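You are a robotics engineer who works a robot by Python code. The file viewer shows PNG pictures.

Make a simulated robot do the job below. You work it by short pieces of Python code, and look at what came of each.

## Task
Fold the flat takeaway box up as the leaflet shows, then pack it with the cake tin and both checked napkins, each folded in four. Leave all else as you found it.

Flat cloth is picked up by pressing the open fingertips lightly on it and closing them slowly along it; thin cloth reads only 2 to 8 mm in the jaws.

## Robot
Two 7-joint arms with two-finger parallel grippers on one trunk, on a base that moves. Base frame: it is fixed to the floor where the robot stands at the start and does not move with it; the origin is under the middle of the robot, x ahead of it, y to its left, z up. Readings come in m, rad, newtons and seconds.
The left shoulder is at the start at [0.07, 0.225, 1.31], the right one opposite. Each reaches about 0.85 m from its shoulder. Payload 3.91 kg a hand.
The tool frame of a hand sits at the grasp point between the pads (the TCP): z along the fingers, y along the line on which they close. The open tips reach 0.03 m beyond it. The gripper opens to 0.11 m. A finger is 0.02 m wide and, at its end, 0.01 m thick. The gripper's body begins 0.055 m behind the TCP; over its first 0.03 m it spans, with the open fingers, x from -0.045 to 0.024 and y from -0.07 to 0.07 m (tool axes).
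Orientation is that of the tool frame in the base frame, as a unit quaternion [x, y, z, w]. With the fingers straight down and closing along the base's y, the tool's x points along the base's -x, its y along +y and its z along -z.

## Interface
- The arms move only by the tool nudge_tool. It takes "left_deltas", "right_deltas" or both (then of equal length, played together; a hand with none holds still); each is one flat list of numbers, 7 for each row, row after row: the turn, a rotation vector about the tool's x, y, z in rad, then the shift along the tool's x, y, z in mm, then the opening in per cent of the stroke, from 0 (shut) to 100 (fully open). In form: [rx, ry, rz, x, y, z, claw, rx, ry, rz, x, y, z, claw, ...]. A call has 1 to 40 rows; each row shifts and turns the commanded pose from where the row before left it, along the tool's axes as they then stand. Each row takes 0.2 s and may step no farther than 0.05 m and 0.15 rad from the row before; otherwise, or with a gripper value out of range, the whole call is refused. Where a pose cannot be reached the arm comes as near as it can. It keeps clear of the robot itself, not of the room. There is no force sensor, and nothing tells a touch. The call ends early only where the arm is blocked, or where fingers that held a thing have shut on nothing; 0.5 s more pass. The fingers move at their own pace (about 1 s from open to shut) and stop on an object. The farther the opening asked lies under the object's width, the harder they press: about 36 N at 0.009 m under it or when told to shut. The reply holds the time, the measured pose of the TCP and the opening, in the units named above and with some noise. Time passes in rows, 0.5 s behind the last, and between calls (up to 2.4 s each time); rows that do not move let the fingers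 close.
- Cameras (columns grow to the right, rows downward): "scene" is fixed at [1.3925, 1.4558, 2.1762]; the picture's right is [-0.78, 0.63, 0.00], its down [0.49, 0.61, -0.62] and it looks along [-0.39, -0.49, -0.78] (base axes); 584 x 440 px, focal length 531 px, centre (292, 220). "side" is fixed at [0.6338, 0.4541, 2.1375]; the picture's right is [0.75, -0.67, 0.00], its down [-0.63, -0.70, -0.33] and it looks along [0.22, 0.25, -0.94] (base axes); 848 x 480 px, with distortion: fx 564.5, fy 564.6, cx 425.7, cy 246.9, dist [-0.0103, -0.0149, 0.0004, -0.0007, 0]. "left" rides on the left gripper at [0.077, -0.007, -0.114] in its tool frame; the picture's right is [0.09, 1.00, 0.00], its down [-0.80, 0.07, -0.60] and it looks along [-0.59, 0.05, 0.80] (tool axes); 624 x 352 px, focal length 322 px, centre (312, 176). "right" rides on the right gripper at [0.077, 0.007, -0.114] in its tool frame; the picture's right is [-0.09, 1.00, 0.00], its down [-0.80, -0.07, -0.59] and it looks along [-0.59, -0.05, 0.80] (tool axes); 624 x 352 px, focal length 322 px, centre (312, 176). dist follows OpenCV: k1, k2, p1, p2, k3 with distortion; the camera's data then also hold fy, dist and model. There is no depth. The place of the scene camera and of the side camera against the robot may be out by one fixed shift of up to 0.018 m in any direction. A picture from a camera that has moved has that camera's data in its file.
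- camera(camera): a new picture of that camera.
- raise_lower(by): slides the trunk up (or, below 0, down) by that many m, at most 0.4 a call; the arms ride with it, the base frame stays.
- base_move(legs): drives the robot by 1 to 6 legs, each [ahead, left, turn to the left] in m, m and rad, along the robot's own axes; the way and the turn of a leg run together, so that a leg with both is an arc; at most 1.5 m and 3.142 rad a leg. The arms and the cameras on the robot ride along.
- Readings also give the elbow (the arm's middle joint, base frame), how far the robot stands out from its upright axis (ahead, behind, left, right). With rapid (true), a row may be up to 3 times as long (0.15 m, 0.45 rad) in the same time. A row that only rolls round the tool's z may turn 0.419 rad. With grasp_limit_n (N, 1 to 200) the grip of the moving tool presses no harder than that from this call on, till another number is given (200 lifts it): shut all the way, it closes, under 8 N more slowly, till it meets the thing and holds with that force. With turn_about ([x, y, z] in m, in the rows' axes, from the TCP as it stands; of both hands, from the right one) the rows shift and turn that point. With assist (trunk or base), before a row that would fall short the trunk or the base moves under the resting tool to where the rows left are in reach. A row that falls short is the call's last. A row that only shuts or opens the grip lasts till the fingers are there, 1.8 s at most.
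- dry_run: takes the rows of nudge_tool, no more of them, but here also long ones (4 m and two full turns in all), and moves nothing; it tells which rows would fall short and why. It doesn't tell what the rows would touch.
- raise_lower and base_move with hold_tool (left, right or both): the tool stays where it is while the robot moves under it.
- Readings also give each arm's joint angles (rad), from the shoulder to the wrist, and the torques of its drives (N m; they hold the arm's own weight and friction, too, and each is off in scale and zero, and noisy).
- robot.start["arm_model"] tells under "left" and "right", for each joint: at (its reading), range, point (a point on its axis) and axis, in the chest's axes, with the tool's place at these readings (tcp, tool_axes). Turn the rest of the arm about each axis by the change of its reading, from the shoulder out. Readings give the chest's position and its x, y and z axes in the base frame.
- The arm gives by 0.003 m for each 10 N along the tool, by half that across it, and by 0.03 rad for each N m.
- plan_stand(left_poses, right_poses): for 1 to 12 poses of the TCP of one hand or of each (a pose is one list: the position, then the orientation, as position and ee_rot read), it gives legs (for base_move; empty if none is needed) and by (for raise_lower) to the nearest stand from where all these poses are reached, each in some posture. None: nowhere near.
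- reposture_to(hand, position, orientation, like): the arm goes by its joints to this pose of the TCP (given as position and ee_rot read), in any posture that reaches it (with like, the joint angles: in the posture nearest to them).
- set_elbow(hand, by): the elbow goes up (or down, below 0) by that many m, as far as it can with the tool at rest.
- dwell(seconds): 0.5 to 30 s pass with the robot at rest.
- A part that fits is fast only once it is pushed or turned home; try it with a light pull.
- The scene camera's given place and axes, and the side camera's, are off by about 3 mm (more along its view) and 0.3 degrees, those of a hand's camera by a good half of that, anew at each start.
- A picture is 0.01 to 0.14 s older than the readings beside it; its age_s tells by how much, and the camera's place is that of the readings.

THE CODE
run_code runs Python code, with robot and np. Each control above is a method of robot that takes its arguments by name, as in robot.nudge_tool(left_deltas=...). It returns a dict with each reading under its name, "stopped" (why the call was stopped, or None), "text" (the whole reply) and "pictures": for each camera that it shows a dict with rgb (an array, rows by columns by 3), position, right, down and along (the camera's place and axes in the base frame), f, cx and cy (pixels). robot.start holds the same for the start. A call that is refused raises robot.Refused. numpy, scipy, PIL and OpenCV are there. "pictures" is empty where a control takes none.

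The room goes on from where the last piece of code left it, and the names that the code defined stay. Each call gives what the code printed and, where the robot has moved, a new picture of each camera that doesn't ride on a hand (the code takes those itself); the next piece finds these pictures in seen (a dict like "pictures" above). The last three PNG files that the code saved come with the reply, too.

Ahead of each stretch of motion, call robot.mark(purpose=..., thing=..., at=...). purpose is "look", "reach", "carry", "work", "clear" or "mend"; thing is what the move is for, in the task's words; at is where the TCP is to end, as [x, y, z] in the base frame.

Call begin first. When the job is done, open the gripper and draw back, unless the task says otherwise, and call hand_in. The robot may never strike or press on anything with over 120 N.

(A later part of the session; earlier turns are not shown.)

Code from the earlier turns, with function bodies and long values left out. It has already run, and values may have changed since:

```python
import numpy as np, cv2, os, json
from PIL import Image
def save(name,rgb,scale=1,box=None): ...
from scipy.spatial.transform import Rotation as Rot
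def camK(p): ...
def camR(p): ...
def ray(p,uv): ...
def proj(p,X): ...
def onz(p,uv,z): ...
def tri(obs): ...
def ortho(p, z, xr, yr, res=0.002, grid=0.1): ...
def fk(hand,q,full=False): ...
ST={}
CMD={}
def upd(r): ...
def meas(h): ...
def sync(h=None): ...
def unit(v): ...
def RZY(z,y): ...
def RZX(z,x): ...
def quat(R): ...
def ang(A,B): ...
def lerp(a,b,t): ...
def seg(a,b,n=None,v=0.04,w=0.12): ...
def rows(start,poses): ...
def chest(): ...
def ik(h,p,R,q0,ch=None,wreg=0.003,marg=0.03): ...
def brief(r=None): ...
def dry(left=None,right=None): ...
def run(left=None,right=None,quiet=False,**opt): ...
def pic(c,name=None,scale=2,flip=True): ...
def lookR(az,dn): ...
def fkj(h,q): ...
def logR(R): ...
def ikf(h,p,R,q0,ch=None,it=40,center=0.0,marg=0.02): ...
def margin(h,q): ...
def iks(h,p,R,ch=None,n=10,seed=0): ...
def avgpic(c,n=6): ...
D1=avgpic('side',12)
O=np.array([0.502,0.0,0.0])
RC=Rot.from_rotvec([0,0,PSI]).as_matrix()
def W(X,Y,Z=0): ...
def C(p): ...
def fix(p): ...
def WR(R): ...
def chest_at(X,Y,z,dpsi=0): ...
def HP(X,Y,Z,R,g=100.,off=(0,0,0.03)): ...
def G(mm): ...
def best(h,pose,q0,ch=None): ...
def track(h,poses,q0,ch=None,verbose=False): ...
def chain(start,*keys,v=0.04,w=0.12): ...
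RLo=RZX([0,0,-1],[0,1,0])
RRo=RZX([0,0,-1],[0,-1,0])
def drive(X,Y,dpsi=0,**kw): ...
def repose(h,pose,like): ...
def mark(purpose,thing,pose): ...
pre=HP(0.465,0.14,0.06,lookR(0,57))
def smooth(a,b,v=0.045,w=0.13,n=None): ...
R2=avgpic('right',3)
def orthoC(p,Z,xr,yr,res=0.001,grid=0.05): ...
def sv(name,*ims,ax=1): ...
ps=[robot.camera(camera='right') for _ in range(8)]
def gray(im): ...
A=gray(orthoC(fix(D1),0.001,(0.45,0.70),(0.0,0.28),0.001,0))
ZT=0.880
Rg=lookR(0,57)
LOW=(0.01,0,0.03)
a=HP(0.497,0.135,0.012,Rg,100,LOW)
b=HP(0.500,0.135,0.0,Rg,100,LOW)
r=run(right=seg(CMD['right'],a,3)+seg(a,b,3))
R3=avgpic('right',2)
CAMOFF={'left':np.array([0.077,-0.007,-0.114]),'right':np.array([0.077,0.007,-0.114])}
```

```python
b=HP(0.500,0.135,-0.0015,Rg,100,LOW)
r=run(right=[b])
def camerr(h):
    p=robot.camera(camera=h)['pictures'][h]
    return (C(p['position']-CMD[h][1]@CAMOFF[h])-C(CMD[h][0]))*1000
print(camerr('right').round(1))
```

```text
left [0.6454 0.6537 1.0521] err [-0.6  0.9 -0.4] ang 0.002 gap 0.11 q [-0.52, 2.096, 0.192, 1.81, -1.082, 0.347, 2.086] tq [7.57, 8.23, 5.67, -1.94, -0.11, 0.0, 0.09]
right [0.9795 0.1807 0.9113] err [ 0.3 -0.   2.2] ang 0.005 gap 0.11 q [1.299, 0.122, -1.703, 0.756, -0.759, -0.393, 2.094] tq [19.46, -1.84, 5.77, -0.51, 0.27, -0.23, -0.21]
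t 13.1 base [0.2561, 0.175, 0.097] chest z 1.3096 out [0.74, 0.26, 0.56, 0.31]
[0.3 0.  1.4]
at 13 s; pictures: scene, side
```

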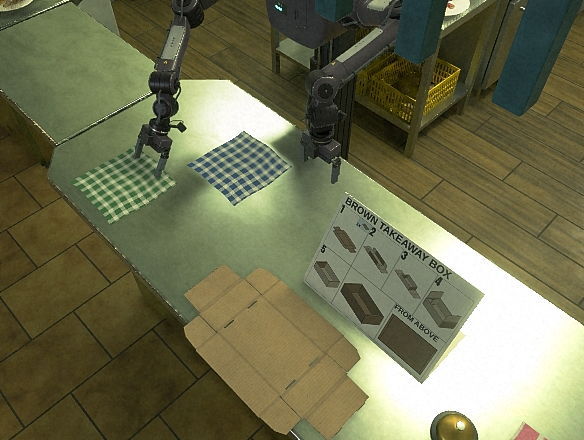

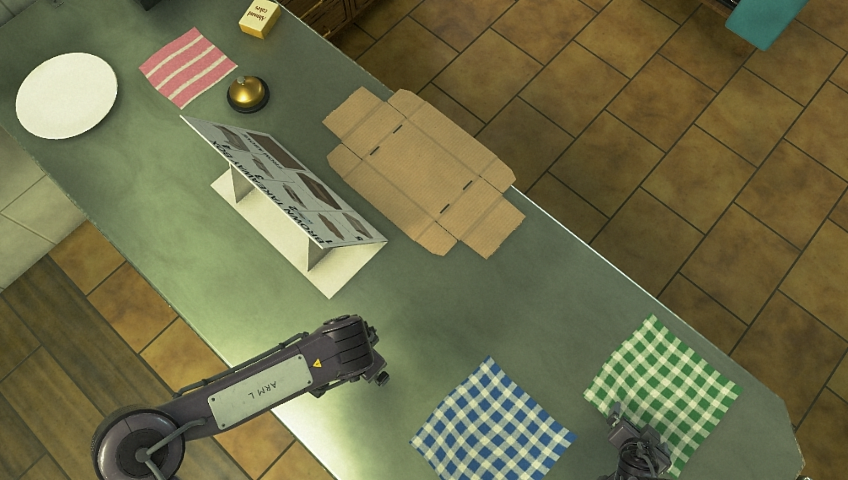

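```python
c=HP(0.425,0.06,-0.002,Rg,100,LOW)
mark('carry','green checked napkin',HP(0.215,0.06,-0.002,Rg,100,LOW))
r=run(right=smooth(CMD['right'],c,v=0.018))
R3=avgpic('right',1);save('a.png',R3['rgb'][::-1,::-1],2)
sv('b.png',orthoC(fix(pic('scene')),0.001,(0.0,0.8),(-0.2,0.55),0.001))
```

```text
left [0.6454 0.6536 1.0522] err [-0.6  0.8 -0.3] ang 0.002 gap 0.11 q [-0.524, 2.098, 0.192, 1.806, -1.082, 0.349, 2.084] tq [7.68, 7.9, 5.63, -1.9, -0.06, -0.04, 0.07]
right [0.9113 0.0991 0.9114] err [-0.3  0.1  2.8] ang 0.007 gap 0.11 q [1.306, 0.534, -1.735, 1.34, -0.756, -0.546, 2.203] tq [17.16, -0.77, 7.5, 0.03, -0.13, -0.19, -0.07]
t 15.2 base [0.2561, 0.175, 0.097] chest z 1.3095 out [0.67, 0.26, 0.56, 0.43]
at 15 s; pictures: scene, side, a.png, b.png
```

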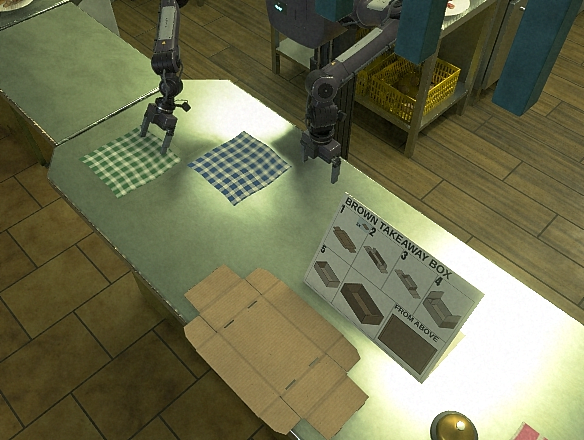

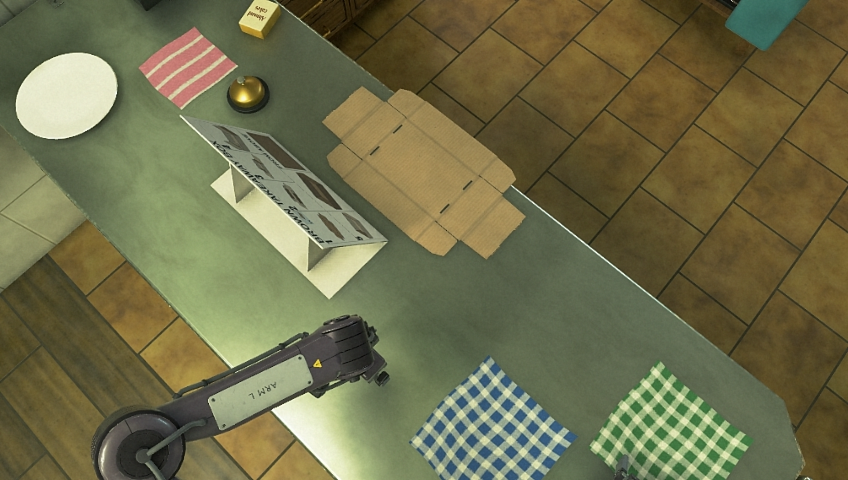

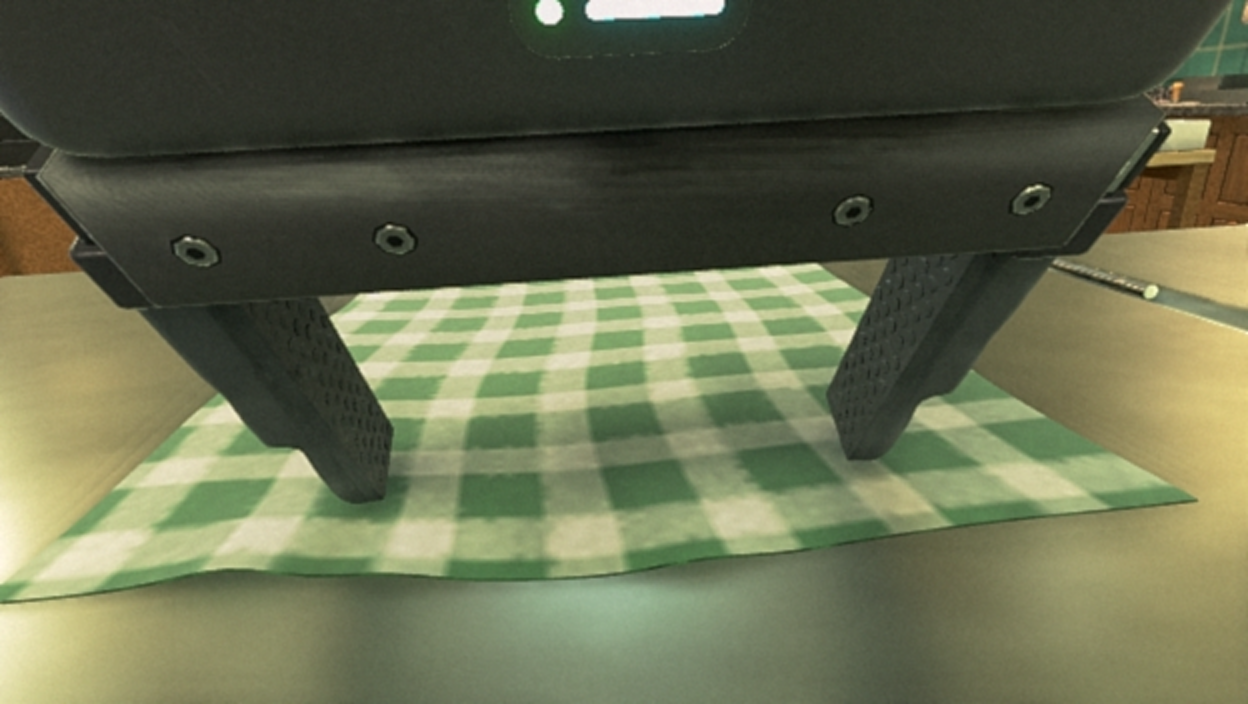

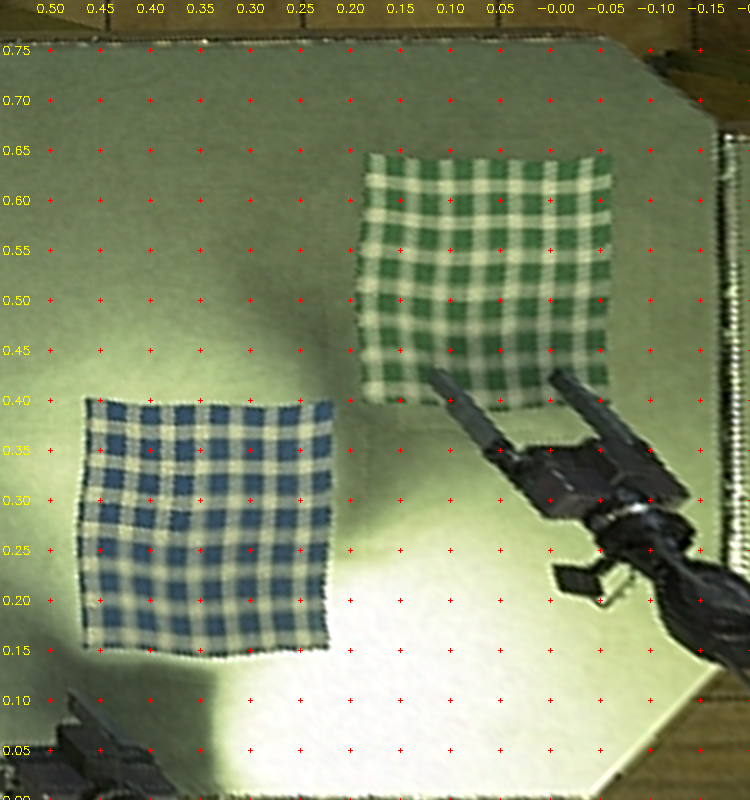

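```python
d=HP(0.215,0.06,-0.002,lookR(0,72),100,LOW)
P1=smooth(CMD['right'],d,v=0.03)
# keep the low edge on the table while the hand steepens
n=len(P1);t=(np.arange(n)+0.5)/n;wt=np.minimum(1,np.minimum(t,1-t)/0.2);cc=np.cumsum(wt)/wt.sum()
P1=[HP(0.425+(0.215-0.425)*x,0.06,-0.002+0.0003*x,lookR(0,57+15*x),100,LOW) for x in cc]
up=HP(0.225,0.055,0.025,lookR(0,76),100,LOW)
preR=HP(0.309,-0.025,0.04,RRo,G(55))
P2=seg(P1[-1],up,2)+smooth(up,preR)
print(dry(right=P1+P2))
print(track('right',P1+P2,ST['right_joint angles'])[0])
preL=HP(0.309,0.155,0.04,RLo,G(55))
print(best('left',preL,[1.5,-0.05,-1.9,1.0,-1.2,0.1,1.1]))
```

```text
every row is in reach
margin 0.09 at 11 [1.15, 0.73, -1.45, 1.86, -1.37, -0.56, 2.62] err 0.0000 elbow>0.29
(array([ 1.55313178, -0.11132303, -1.94829948,  0.94742962, -1.25034335,
        0.20171315,  1.09358907]), np.float64(2.929247621143432e-06), np.float64(3.627007312240957e-05))
at 15 s; pictures: scene, side
```

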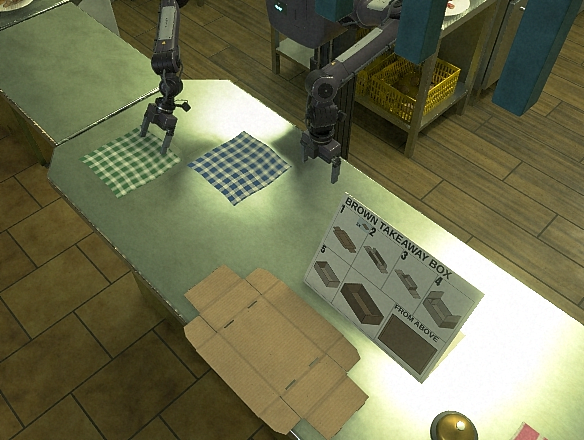

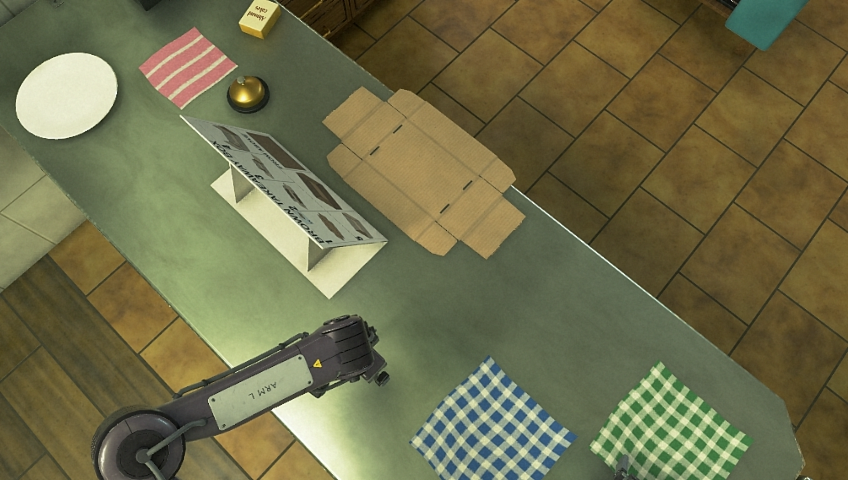

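```python
r=run(right=P1,quiet=True)
mark('reach','green checked napkin',preR)
r=run(right=P2)
def sweep(h,q0,q1,n=9):
    cp,cR=chest()
    for t in np.linspace(0,1,n):
        q=np.array(q0)*(1-t)+np.array(q1)*t;P,R,J,pts=fkj(h,q)
        print('%.2f'%t,'tip',C(cp+cR@(P+R[:,2]*0.03)).round(2),'wrist',C(cp+cR@pts[4]).round(2),'elb',C(cp+cR@pts[3]).round(2))
hiL=HP(0.29,0.21,0.10,RLo,100)
q1=best('left',hiL,[1.5,-0.05,-1.9,1.0,-1.2,0.1,1.1])[0];print(q1.round(2))
sweep('left',ST['left_joint angles'],q1)
print(dry(left=smooth(CMD['left'],preL)))
sv('b.png',orthoC(fix(pic('scene')),0.001,(0.0,0.6),(-0.2,0.55),0.0008))
```

```text
left [0.6457 0.6533 1.0522] err [-0.3  0.5 -0.3] ang 0.002 gap 0.11 q [-0.52, 2.096, 0.19, 1.806, -1.082, 0.349, 2.084] tq [7.7, 8.03, 5.92, -1.96, -0.1, 0.0, 0.08]
right [0.8114 0.0026 0.951 ] err [-0.6 -1.6  1. ] ang 0.003 gap 0.0542 q [1.55, 0.675, -1.847, 1.429, -1.279, 0.023, 0.759] tq [19.25, -1.64, 9.22, -0.69, -0.18, -0.28, -0.13]
t 21.8 base [0.2561, 0.175, 0.097] chest z 1.3092 out [0.59, 0.26, 0.56, 0.47]
[ 1.78  0.12 -2.01  1.35 -1.21  0.29  1.24]
0.00 tip [0.2  0.63 0.15] wrist [0.19 0.61 0.44] elb [-0.06  0.68  0.55]
0.12 tip [0.17 0.67 0.12] wrist [0.15 0.69 0.41] elb [-0.12  0.71  0.5 ]
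0.25 tip [0.17 0.63 0.07] wrist [0.13 0.71 0.35] elb [-0.14  0.72  0.43]
0.38 tip [0.19 0.54 0.03] wrist [0.16 0.68 0.28] elb [-0.12  0.71  0.36]
0.50 tip [0.21 0.42 0.02] wrist [0.2  0.6  0.25] elb [-0.06  0.68  0.32]
0.62 tip [0.23 0.31 0.03] wrist [0.25 0.49 0.26] elb [0.01 0.64 0.31]
0.75 tip [0.23 0.23 0.05] wrist [0.28 0.38 0.3 ] elb [0.08 0.58 0.34]
0.88 tip [0.24 0.2  0.07] wrist [0.28 0.28 0.35] elb [0.13 0.51 0.4 ]
1.00 tip [0.29 0.21 0.1 ] wrist [0.27 0.2  0.39] elb [0.14 0.44 0.48]
left hand would fall short: row 9, 10, 11, 12, 13, 14, 15, 16, 17 (row 9: joint 1, 2 at its end (1 is at the shoulder); short by 0.01 m and 0.035 rad; another posture of the arm reaches the last pose; with assist the robot looks for a place from which the rows are in reach)
at 22 s; pictures: scene, side, b.png
```

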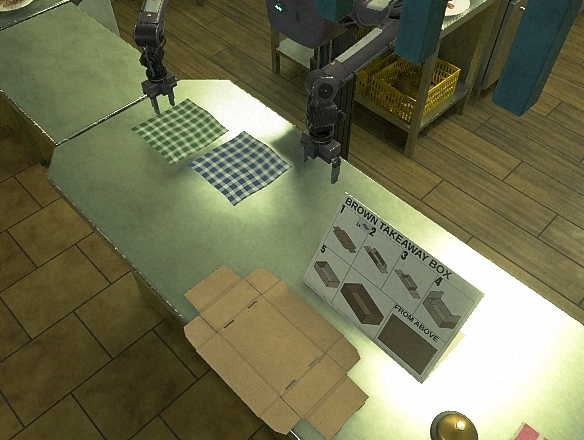

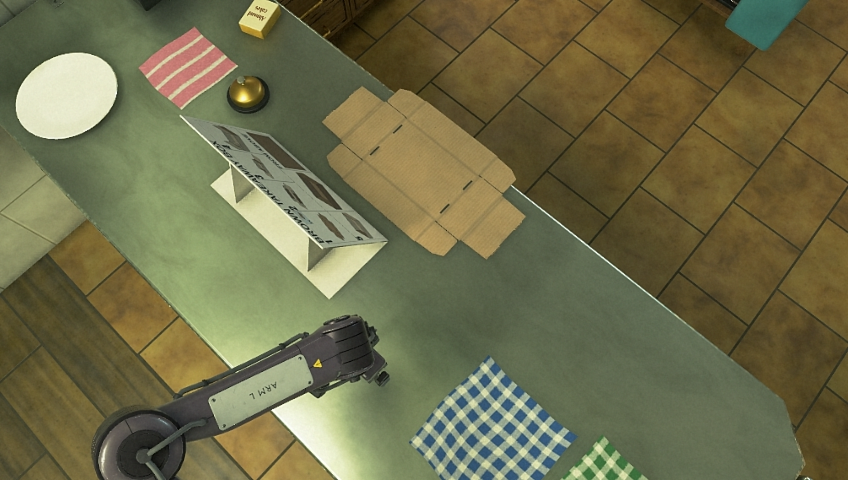

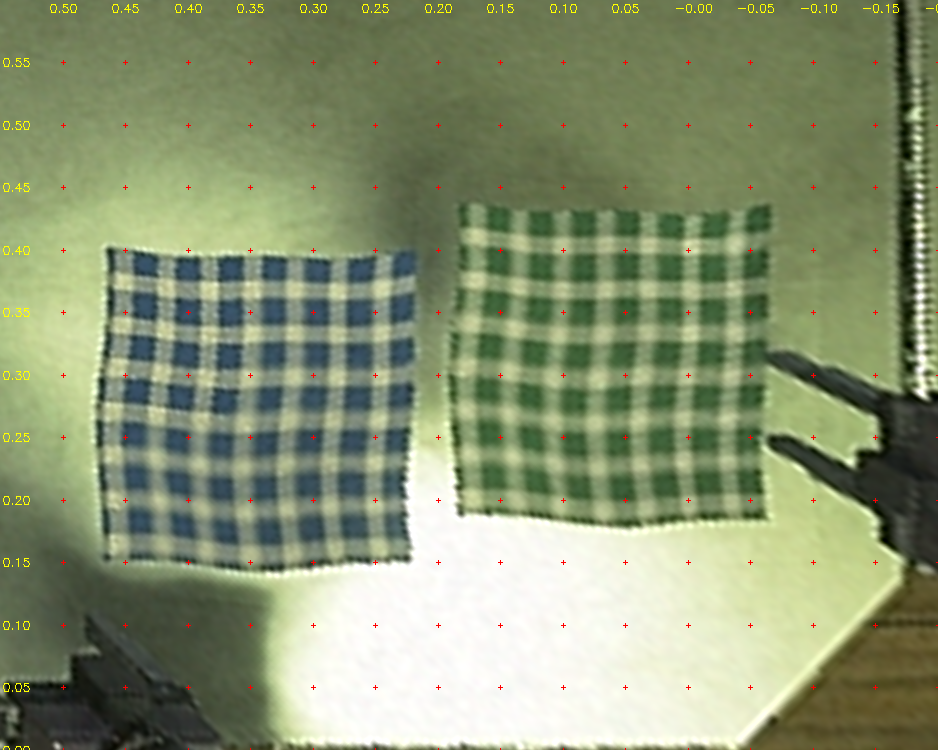

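```python
hiL=HP(0.27,0.25,0.13,RLo,100)
mark('reach','green checked napkin',HP(0.310,0.152,0,RLo))
r=repose('left',hiL,[1.78,0.12,-2.01,1.35,-1.21,0.29,1.24]);brief(r)
aL=HP(0.310,0.152,0.012,RLo,G(55));aR=HP(0.309,-0.028,0.012,RRo,G(55))
bL=HP(0.310,0.152,0.0,RLo,G(55));bR=HP(0.309,-0.028,0.0,RRo,G(55))
PL=smooth(CMD['left'],aL);PR=seg(CMD['right'],aR,len(PL))
PL+=seg(aL,bL,3);PR+=seg(aR,bR,3)
print(dry(PL,PR))
```

```text
left [0.747  0.274  1.0397] err [-0.3 -0.3 -0.3] ang 0.002 gap 0.11 q [1.878, 0.283, -2.002, 1.588, -1.218, 0.286, 1.292] tq [12.93, 0.36, 6.12, -1.23, -0.19, -0.06, 0.03]
right [0.8117 0.0014 0.9501] err [-0.3 -2.8  0.1] ang 0.003 gap 0.0542 q [1.546, 0.677, -1.848, 1.431, -1.274, 0.021, 0.761] tq [19.87, -1.32, 8.86, -0.73, -0.23, -0.19, -0.11]
t 27.9 base [0.2561, 0.175, 0.097] chest z 1.3108 out [0.59, 0.26, 0.36, 0.48]
every row is in reach
at 28 s; pictures: scene, side
```

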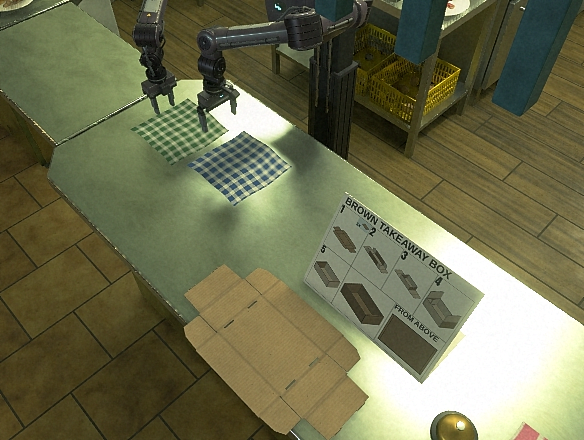

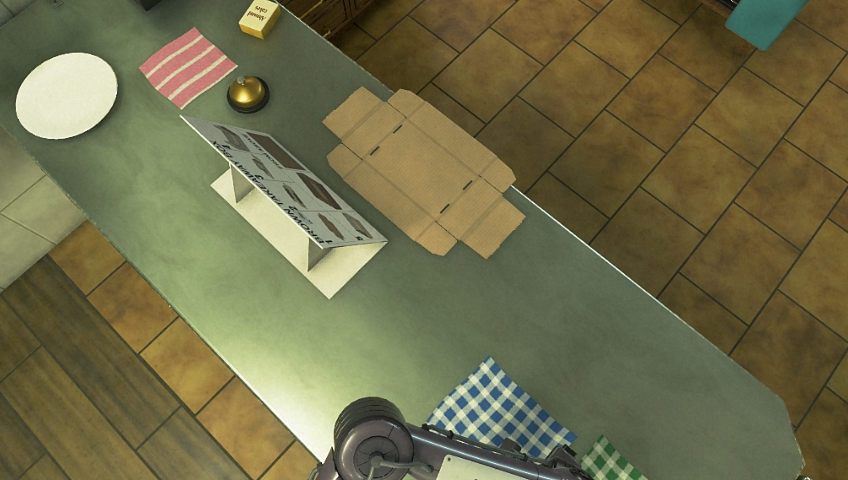

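```python
r=run(PL,PR)
def tips():
    for h in('left','right'):
        p,R=meas(h);print(h,'tipC',(C(p+R[:,2]*0.03)*1000).round(1),'cmd',(C(CMD[h][0]+CMD[h][1][:,2]*0.03)*1000).round(1),'rot err',(RC.T@logR(R@CMD[h][1].T)).round(3),'gap',ST[h+'_finger_gap'])
tips()
def hp(name='a.png',scale=1.25):
    global PLh,PRh
    PLh=pic('left');PRh=pic('right')
    save(name,np.concatenate([PLh['rgb'][::-1,::-1],PRh['rgb'][::-1,::-1]],1),scale)
hp()
```

```text
left [0.7966 0.18   0.9113] err [ 0.3 -0.5  1.3] ang 0.003 gap 0.0553 q [1.55, -0.164, -2.129, 0.941, -1.091, 0.293, 1.182] tq [11.96, -1.09, 3.96, -1.15, -0.2, 0.03, 0.06]
right [ 0.8115 -0.0021  0.9111] err [-0.8 -3.3  1.1] ang 0.003 gap 0.0542 q [1.473, 0.653, -1.868, 1.368, -1.203, -0.009, 0.726] tq [18.63, -1.16, 8.32, -0.98, -0.2, -0.27, -0.2]
t 30.1 base [0.2561, 0.175, 0.097] chest z 1.311 out [0.59, 0.26, 0.29, 0.47]
left tipC [310.3 151.4   1.3] cmd [310. 152.   0.] rot err [-0.001 -0.001 -0.002] gap 0.0553
right tipC [307.9 -31.1   1.1] cmd [309. -28.   0.] rot err [ 0.003 -0.     0.002] gap 0.0542
at 30 s; pictures: scene, side, a.png
```

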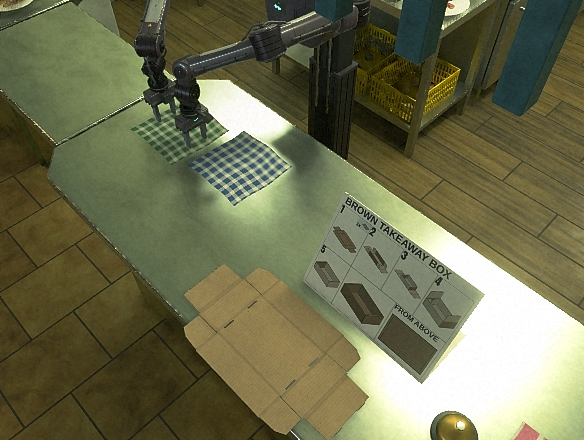

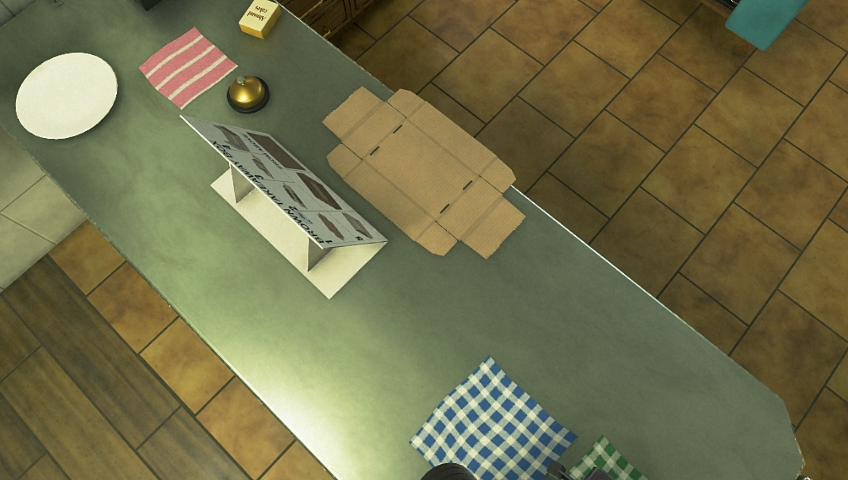

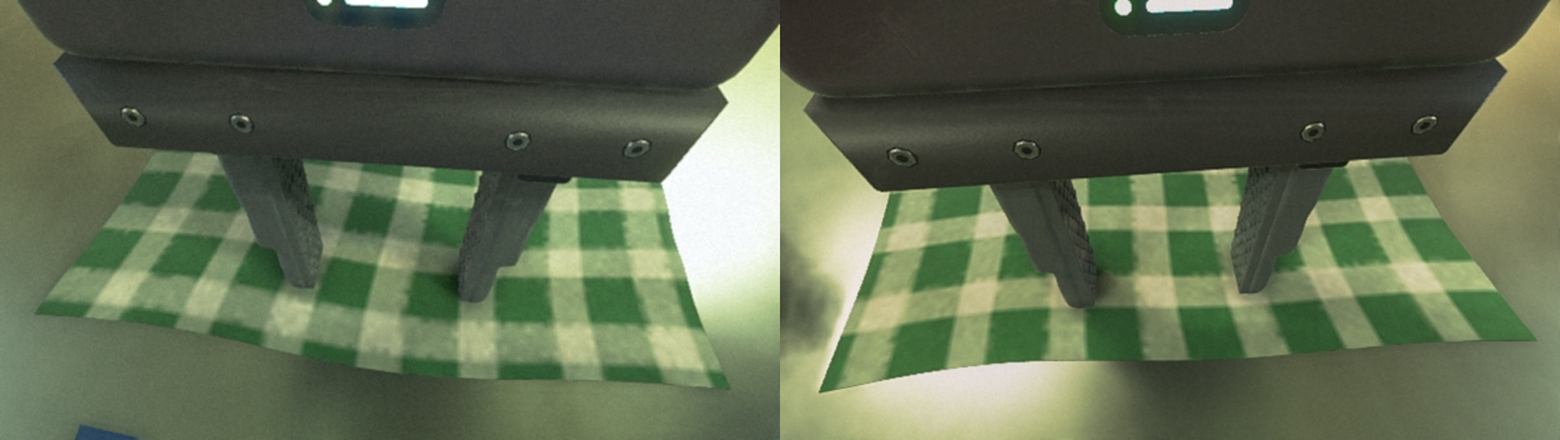

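```python
def shift(p,dX=0,dY=0,dZ=0,g=None): return (p[0]+RC@np.array([dX,dY,dZ]),p[1],p[2] if g is None else float(g))
print('left cam corners',[C(x).round(4) for x in onz(PLh,[(623-36/1.25,351-314/1.25),(623-730/1.25,351-388/1.25)],ZT+0.0015)])
print('right cam corners',[C(x).round(4) for x in onz(PRh,[(623-(819-780)/1.25,351-391/1.25),(623-(1536-780)/1.25,351-340/1.25)],ZT+0.0015)])
mark('work','green checked napkin',CMD['left'])
def closing(p,n=10,dZ=-0.0005):
    return [shift(p,dZ=dZ,g=p[2]*(1-(i+1)/n)) for i in range(n)]+[shift(p,dZ=dZ,g=0)]*2
r=run(closing(CMD['left']),closing(CMD['right']));tips();hp()
sv('b.png',orthoC(fix(pic('scene')),0.001,(0.0,0.6),(-0.2,0.55),0.0008))
```

```text
left cam corners [array([0.4421, 0.1789, 0.0015]), array([0.1904, 0.1834, 0.0015])]
right cam corners [array([ 0.187 , -0.064 ,  0.0015]), array([ 0.4391, -0.068 ,  0.0015])]
left [0.7962 0.1791 0.9113] err [-0.1 -1.4  1.8] ang 0.003 gap 0.002 q [1.548, -0.171, -2.129, 0.934, -1.094, 0.295, 1.182] tq [12.22, -0.8, 3.8, -1.34, -0.31, -0.11, 0.06]
right [ 0.8119 -0.0012  0.911 ] err [-0.4 -2.4  1.5] ang 0.006 gap 0.002 q [1.471, 0.651, -1.866, 1.365, -1.201, -0.009, 0.723] tq [17.5, -0.99, 7.01, -0.67, -0.44, -0.18, -0.11]
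t 44.2 base [0.2561, 0.175, 0.097] chest z 1.3108 out [0.59, 0.26, 0.29, 0.47]
left tipC [309.8 150.7   1.3] cmd [310.  152.   -0.5] rot err [ 0.001 -0.001 -0.002] gap 0.002
right tipC [308.4 -30.2   1. ] cmd [309.  -28.   -0.5] rot err [ 0.006 -0.     0.002] gap 0.002
at 44 s; pictures: scene, side, a.png, b.png
```

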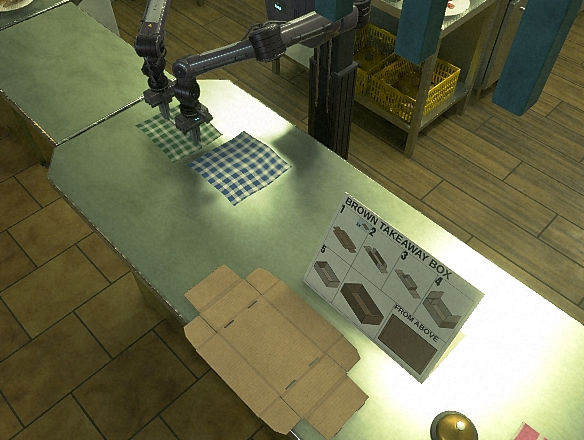

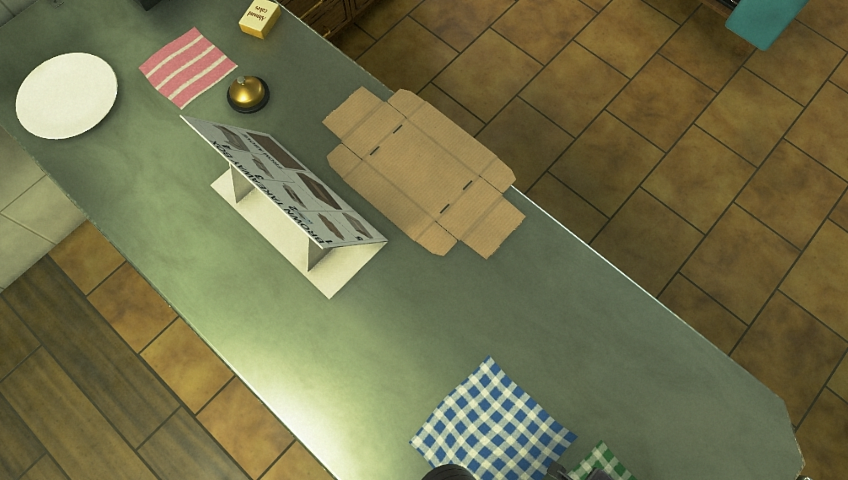

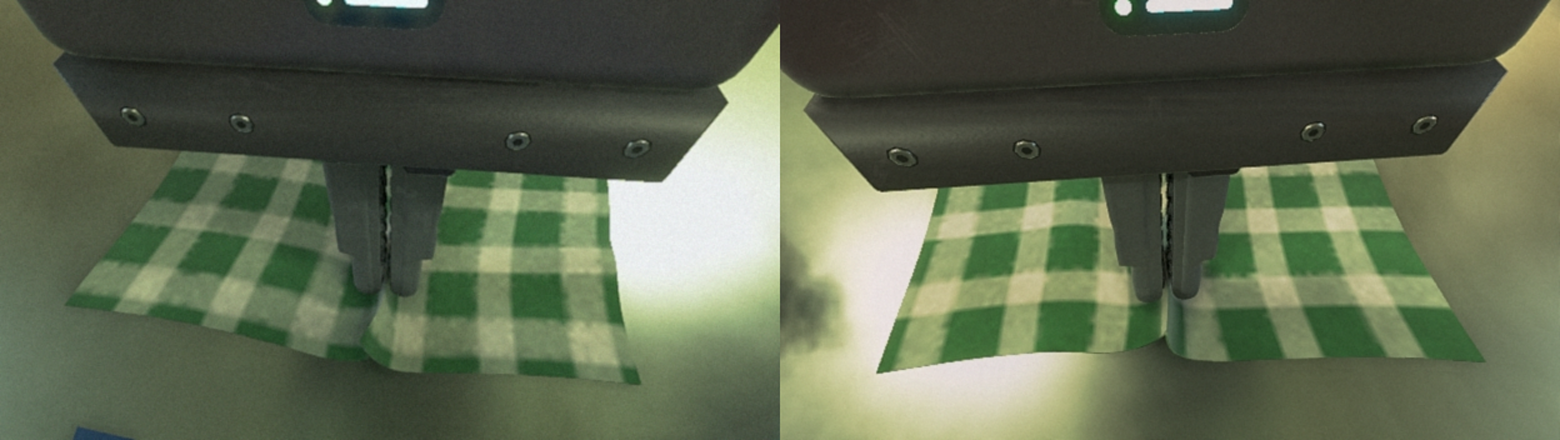

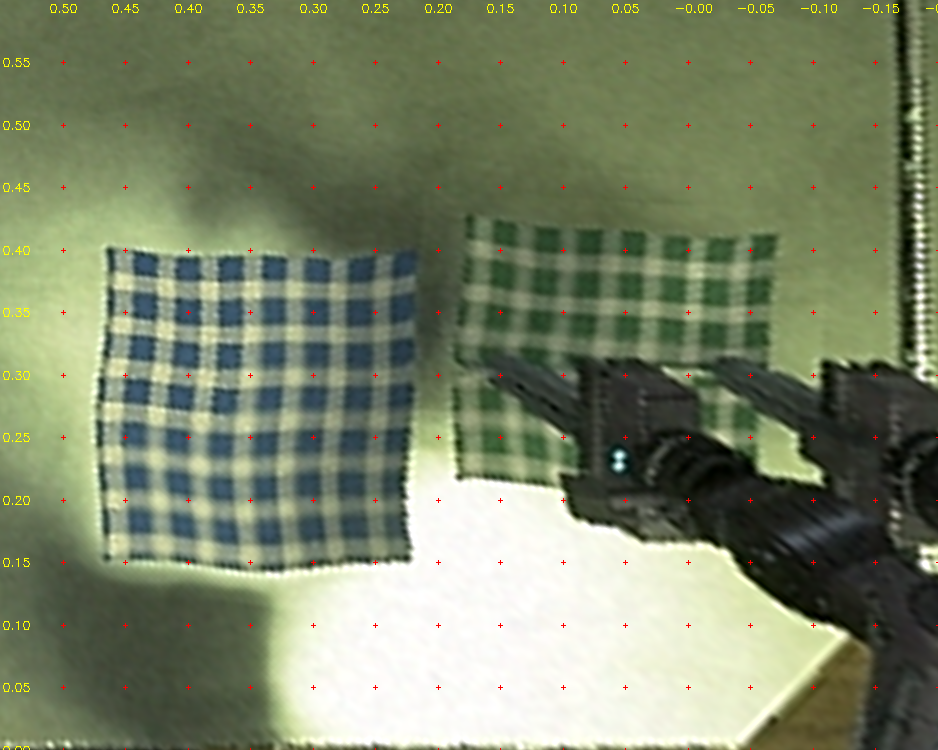

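```python
def hpix(side,u,v,Z=0.0015,scale=1.25):
    p=PLh if side=='left' else PRh
    if side=='right':u-=624*scale
    return C(onz(p,[(623-((u+.5)/scale-.5),351-((v+.5)/scale-.5))],ZT+Z)[0]).round(4)
print(hpix('left',66,304),hpix('left',641,384),hpix('right',877,373),hpix('right',1485,361))
sv('b.png',orthoC(PLh,0.0015,(0.15,0.5),(0.03,0.25),0.0005),orthoC(PRh,0.0015,(0.15,0.5),(-0.12,0.1),0.0005))
save('a.png',np.concatenate([PLh['rgb'][::-1,::-1][100:330,200:420],PRh['rgb'][::-1,::-1][100:330,200:420]],1),3.5)
```

```text
[0.4327 0.1732 0.0015] [0.2198 0.1838 0.0015] [ 0.2051 -0.0591  0.0015] [ 0.4168 -0.0727  0.0015]
at 44 s; pictures: b.png, a.png
```

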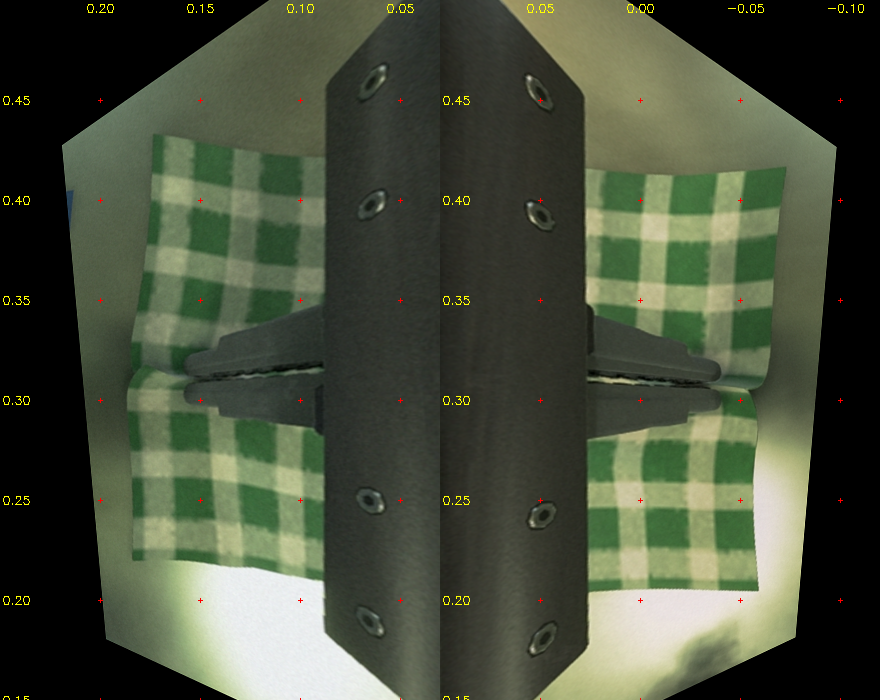

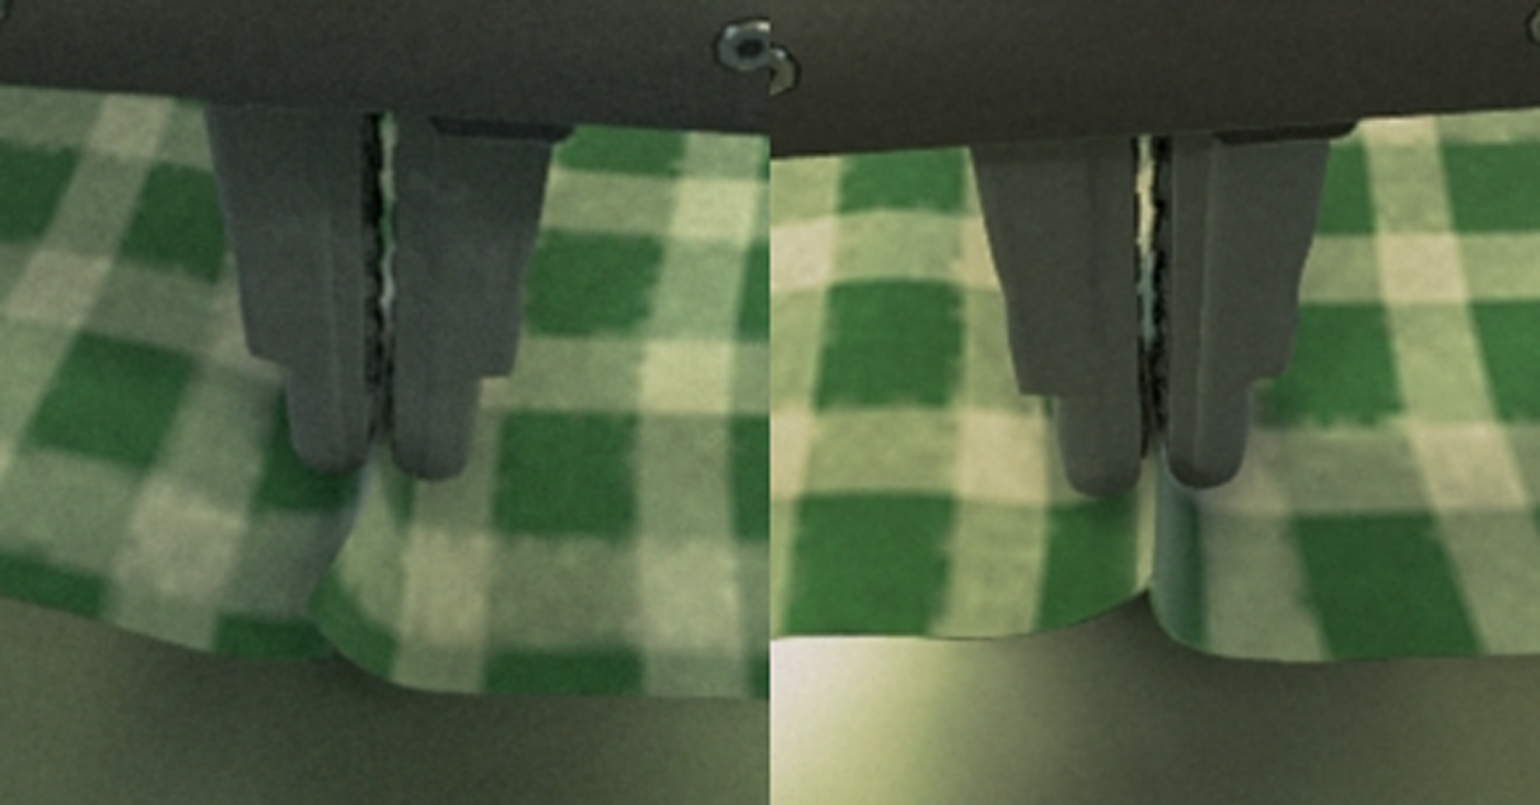

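```python
def gramp(p,g1,n,dZ=0,dX=0,dY=0,hold=1):
    "opening ramp with a hair of shift in each row, so that rows keep their pace"
    out=[]
    for i in range(n):
        t=(i+1)/n;out.append(shift(p,dX*t,dY*t+(0.00004 if i%2==0 else 0),dZ*min(1,3*t),g=p[2]+(g1-p[2])*t))
    return out+[shift(p,dX,dY,dZ,g=g1)]*hold
mark('mend','green checked napkin',CMD['left'])
r=run(left=gramp(CMD['left'],G(50),6));tips();hp()
sv('b.png',orthoC(PLh,0.0015,(0.15,0.5),(0.03,0.25),0.0005),orthoC(PRh,0.0015,(0.15,0.5),(-0.12,0.1),0.0005))
```

```text
left [0.7965 0.1797 0.9113] err [ 0.2 -0.8  1.8] ang 0.003 gap 0.05 q [1.548, -0.168, -2.126, 0.937, -1.096, 0.29, 1.183] tq [12.14, -1.14, 4.02, -1.21, -0.29, 0.01, 0.09]
right [ 0.8119 -0.0013  0.911 ] err [-0.4 -2.5  1.5] ang 0.003 gap 0.002 q [1.471, 0.653, -1.866, 1.367, -1.201, -0.009, 0.724] tq [17.71, -1.18, 7.2, -0.47, -0.42, -0.21, -0.12]
t 52.0 base [0.2562, 0.175, 0.097] chest z 1.3108 out [0.59, 0.26, 0.29, 0.47]
left tipC [310.1 151.2   1.3] cmd [310.  152.   -0.5] rot err [ 0.001 -0.001  0.002] gap 0.05
right tipC [308.4 -30.4   1. ] cmd [309.  -28.   -0.5] rot err [ 0.003 -0.     0.002] gap 0.002
at 52 s; pictures: scene, side, a.png, b.png
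```

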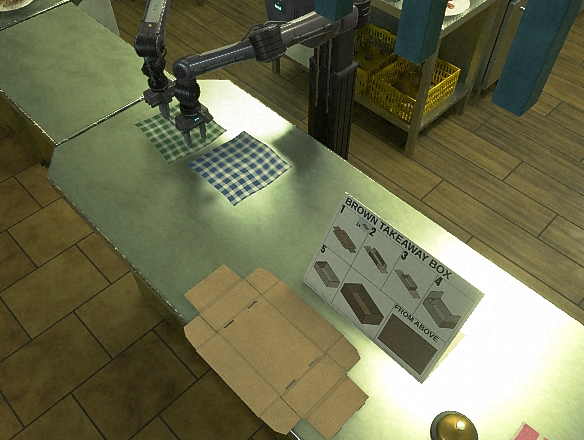

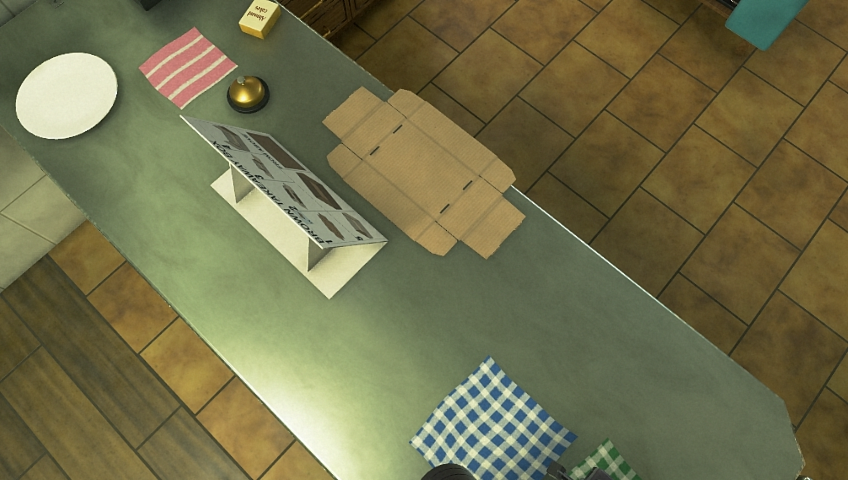

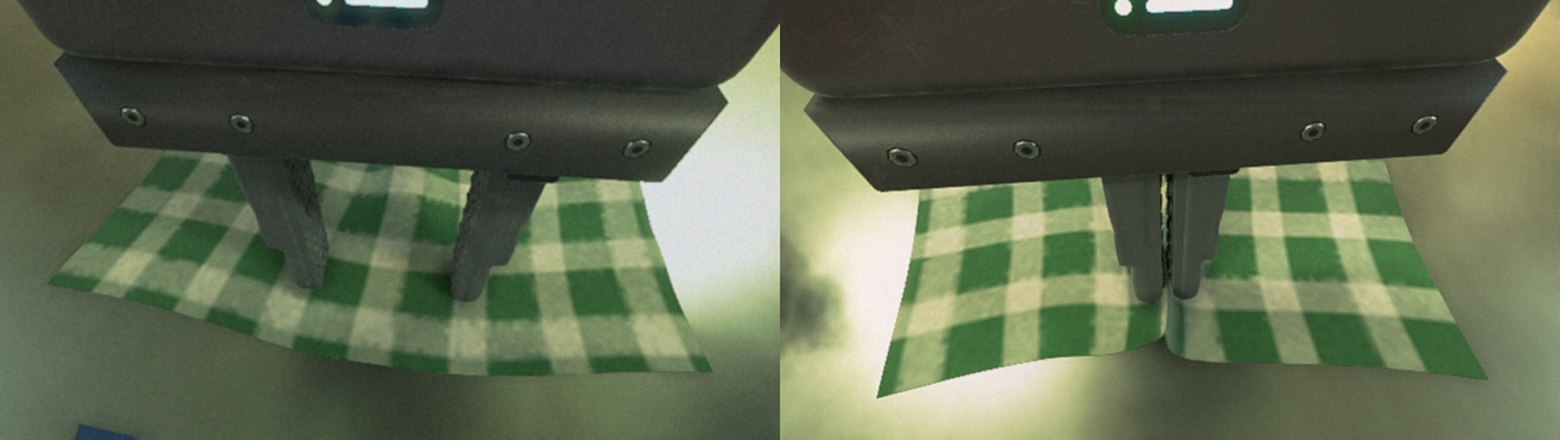

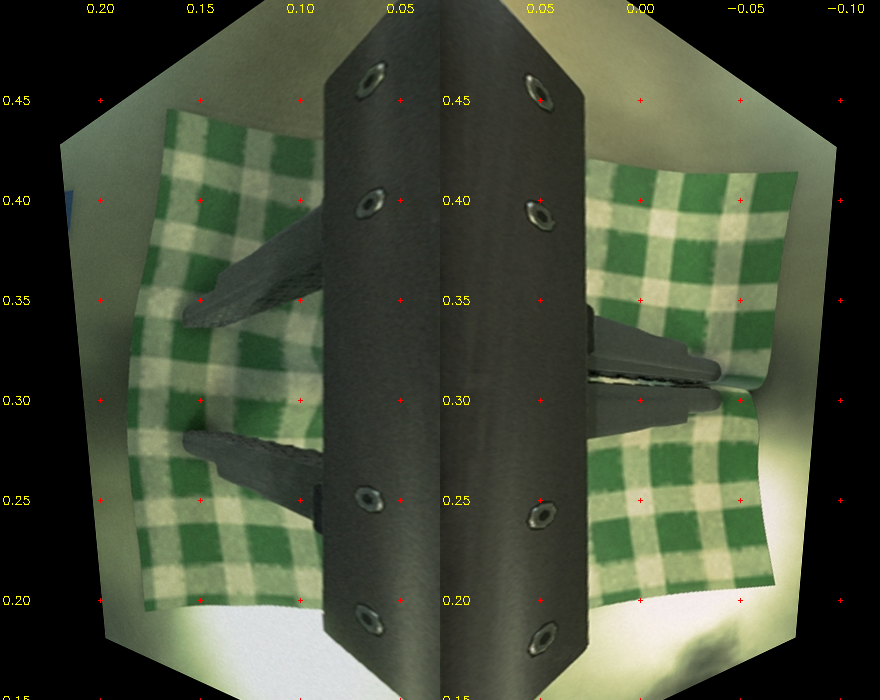

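```python
a=HP(0.312,0.152,0.006,RLo,G(52));b=HP(0.3205,0.152,0.005,RLo,G(55));c=HP(0.3205,0.152,-0.001,RLo,G(55));d=HP(0.3205,0.152,-0.002,RLo,G(55))
def pinch(p,dZ=-0.0021,n=7):
    return [shift(p,dZ=dZ*(i+1)/n,g=p[2]*(1-(i+1)/n)) for i in range(n)]+[shift(p,dZ=dZ+0.0005,g=0),shift(p,dZ=dZ+0.001,g=0),shift(p,dZ=dZ+0.0015,g=0)]
t0=ST['time_s']
r=run(left=[a,b,c,d]+pinch(d));tips();hp();print(ST['time_s']-t0)
sv('b.png',orthoC(PLh,0.0015,(0.15,0.5),(0.03,0.25),0.0005),orthoC(PRh,0.0015,(0.15,0.5),(-0.12,0.1),0.0005))
```

```text
left [0.8073 0.1801 0.9113] err [ 0.5 -1.4  3.9] ang 0.005 gap 0.0083 q [1.531, -0.199, -2.133, 0.846, -1.11, 0.318, 1.136] tq [11.12, -0.69, 3.36, -0.94, -0.36, -0.14, 0.12]
right [ 0.8114 -0.001   0.9111] err [-0.9 -2.2  1.6] ang 0.007 gap 0.002 q [1.471, 0.651, -1.864, 1.365, -1.203, -0.005, 0.723] tq [18.16, -0.07, 7.41, 0.24, -0.44, -0.31, -0.03]
t 61.6 base [0.2561, 0.175, 0.097] chest z 1.31 out [0.6, 0.26, 0.29, 0.47]
left tipC [321.  150.6   1.3] cmd [320.5 152.   -2.6] rot err [ 0.001 -0.004  0.002] gap 0.0083
right tipC [307.9 -29.9   1.1] cmd [309.  -28.   -0.5] rot err [ 0.006 -0.     0.003] gap 0.002
9.600000000000001
at 62 s; pictures: scene, side, a.png, b.png
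```

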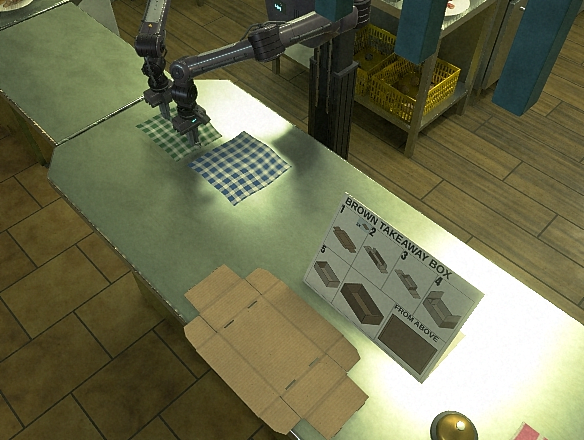

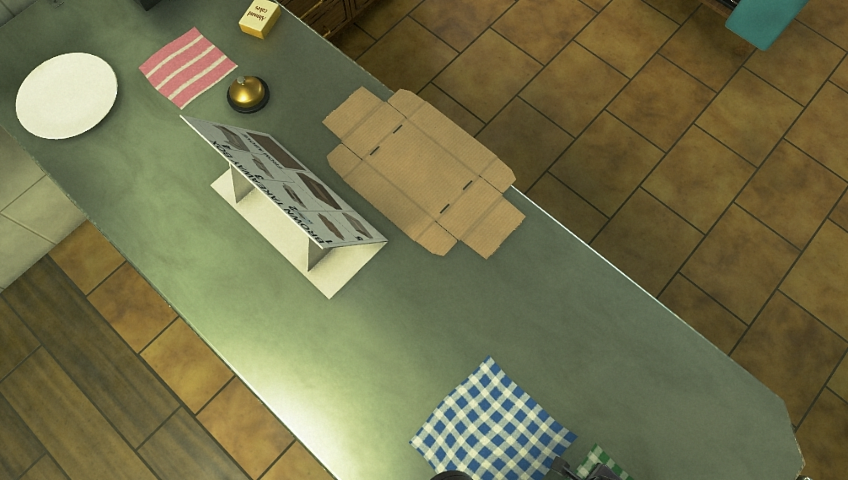

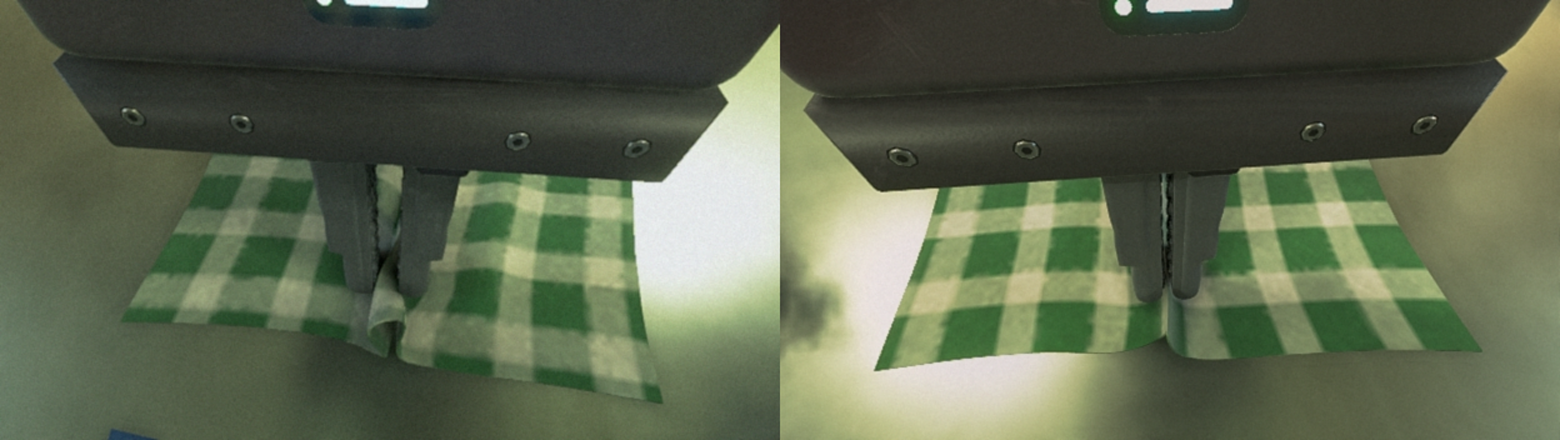

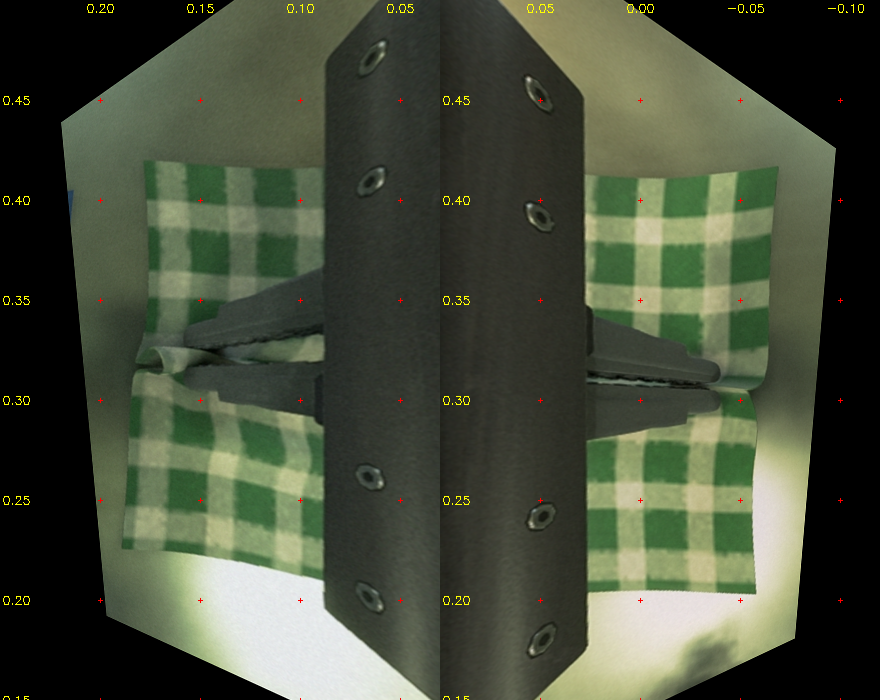

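```python
def tiltF(R,deg): return Rot.from_rotvec([0,-np.radians(deg),0]).as_matrix()@R   # fingers lean to +X
def both(X,Yc,Z,tilt,g,half=0.09,dXl=0):
    return HP(X+dXl,Yc+half,Z,tiltF(RLo,tilt),g),HP(X,Yc-half,Z,tiltF(RRo,tilt),g)
def two(keys,start=None):
    PL=[];PR=[];a=start or (CMD['left'],CMD['right'])
    for k,n in keys:
        PL+=seg(a[0],k[0],n);PR+=seg(a[1],k[1],n);a=k
    return PL,PR
up=[(both(0.309,0.062,0.012,0,0,dXl=0.009),2),(both(0.315,0.062,0.07,4,0,dXl=0.003),3),(both(0.35,0.062,0.12,15,0),3),(both(0.41,0.062,0.13,27,0),3),(both(0.425,0.062,0.128,30,0),2)]
PL,PR=two(up)
dn=[(both(0.415,0.062,0.12,30,0),1),(both(0.37,0.062,0.075,33,0),3),(both(0.305,0.062,0.012,38,0),5)]
QL,QR=two(dn,(PL[-1],PR[-1]))
print(dry(PL+QL,PR+QR))
print(track('left',PL+QL,ST['left_joint angles'])[0]);print(track('right',PR+QR,ST['right_joint angles'])[0])
```

```text
every row is in reach
margin 0.21 at 4 [1.62, -0.07, -1.92, 1.05, -1.25, 0.15, 1.15] err 0.0000 elbow>0.32
margin 0.20 at 4 [1.62, 0.7, -1.87, 1.5, -1.26, 0.01, 0.8] err 0.0000 elbow>0.35
at 62 s; pictures: scene, side
```

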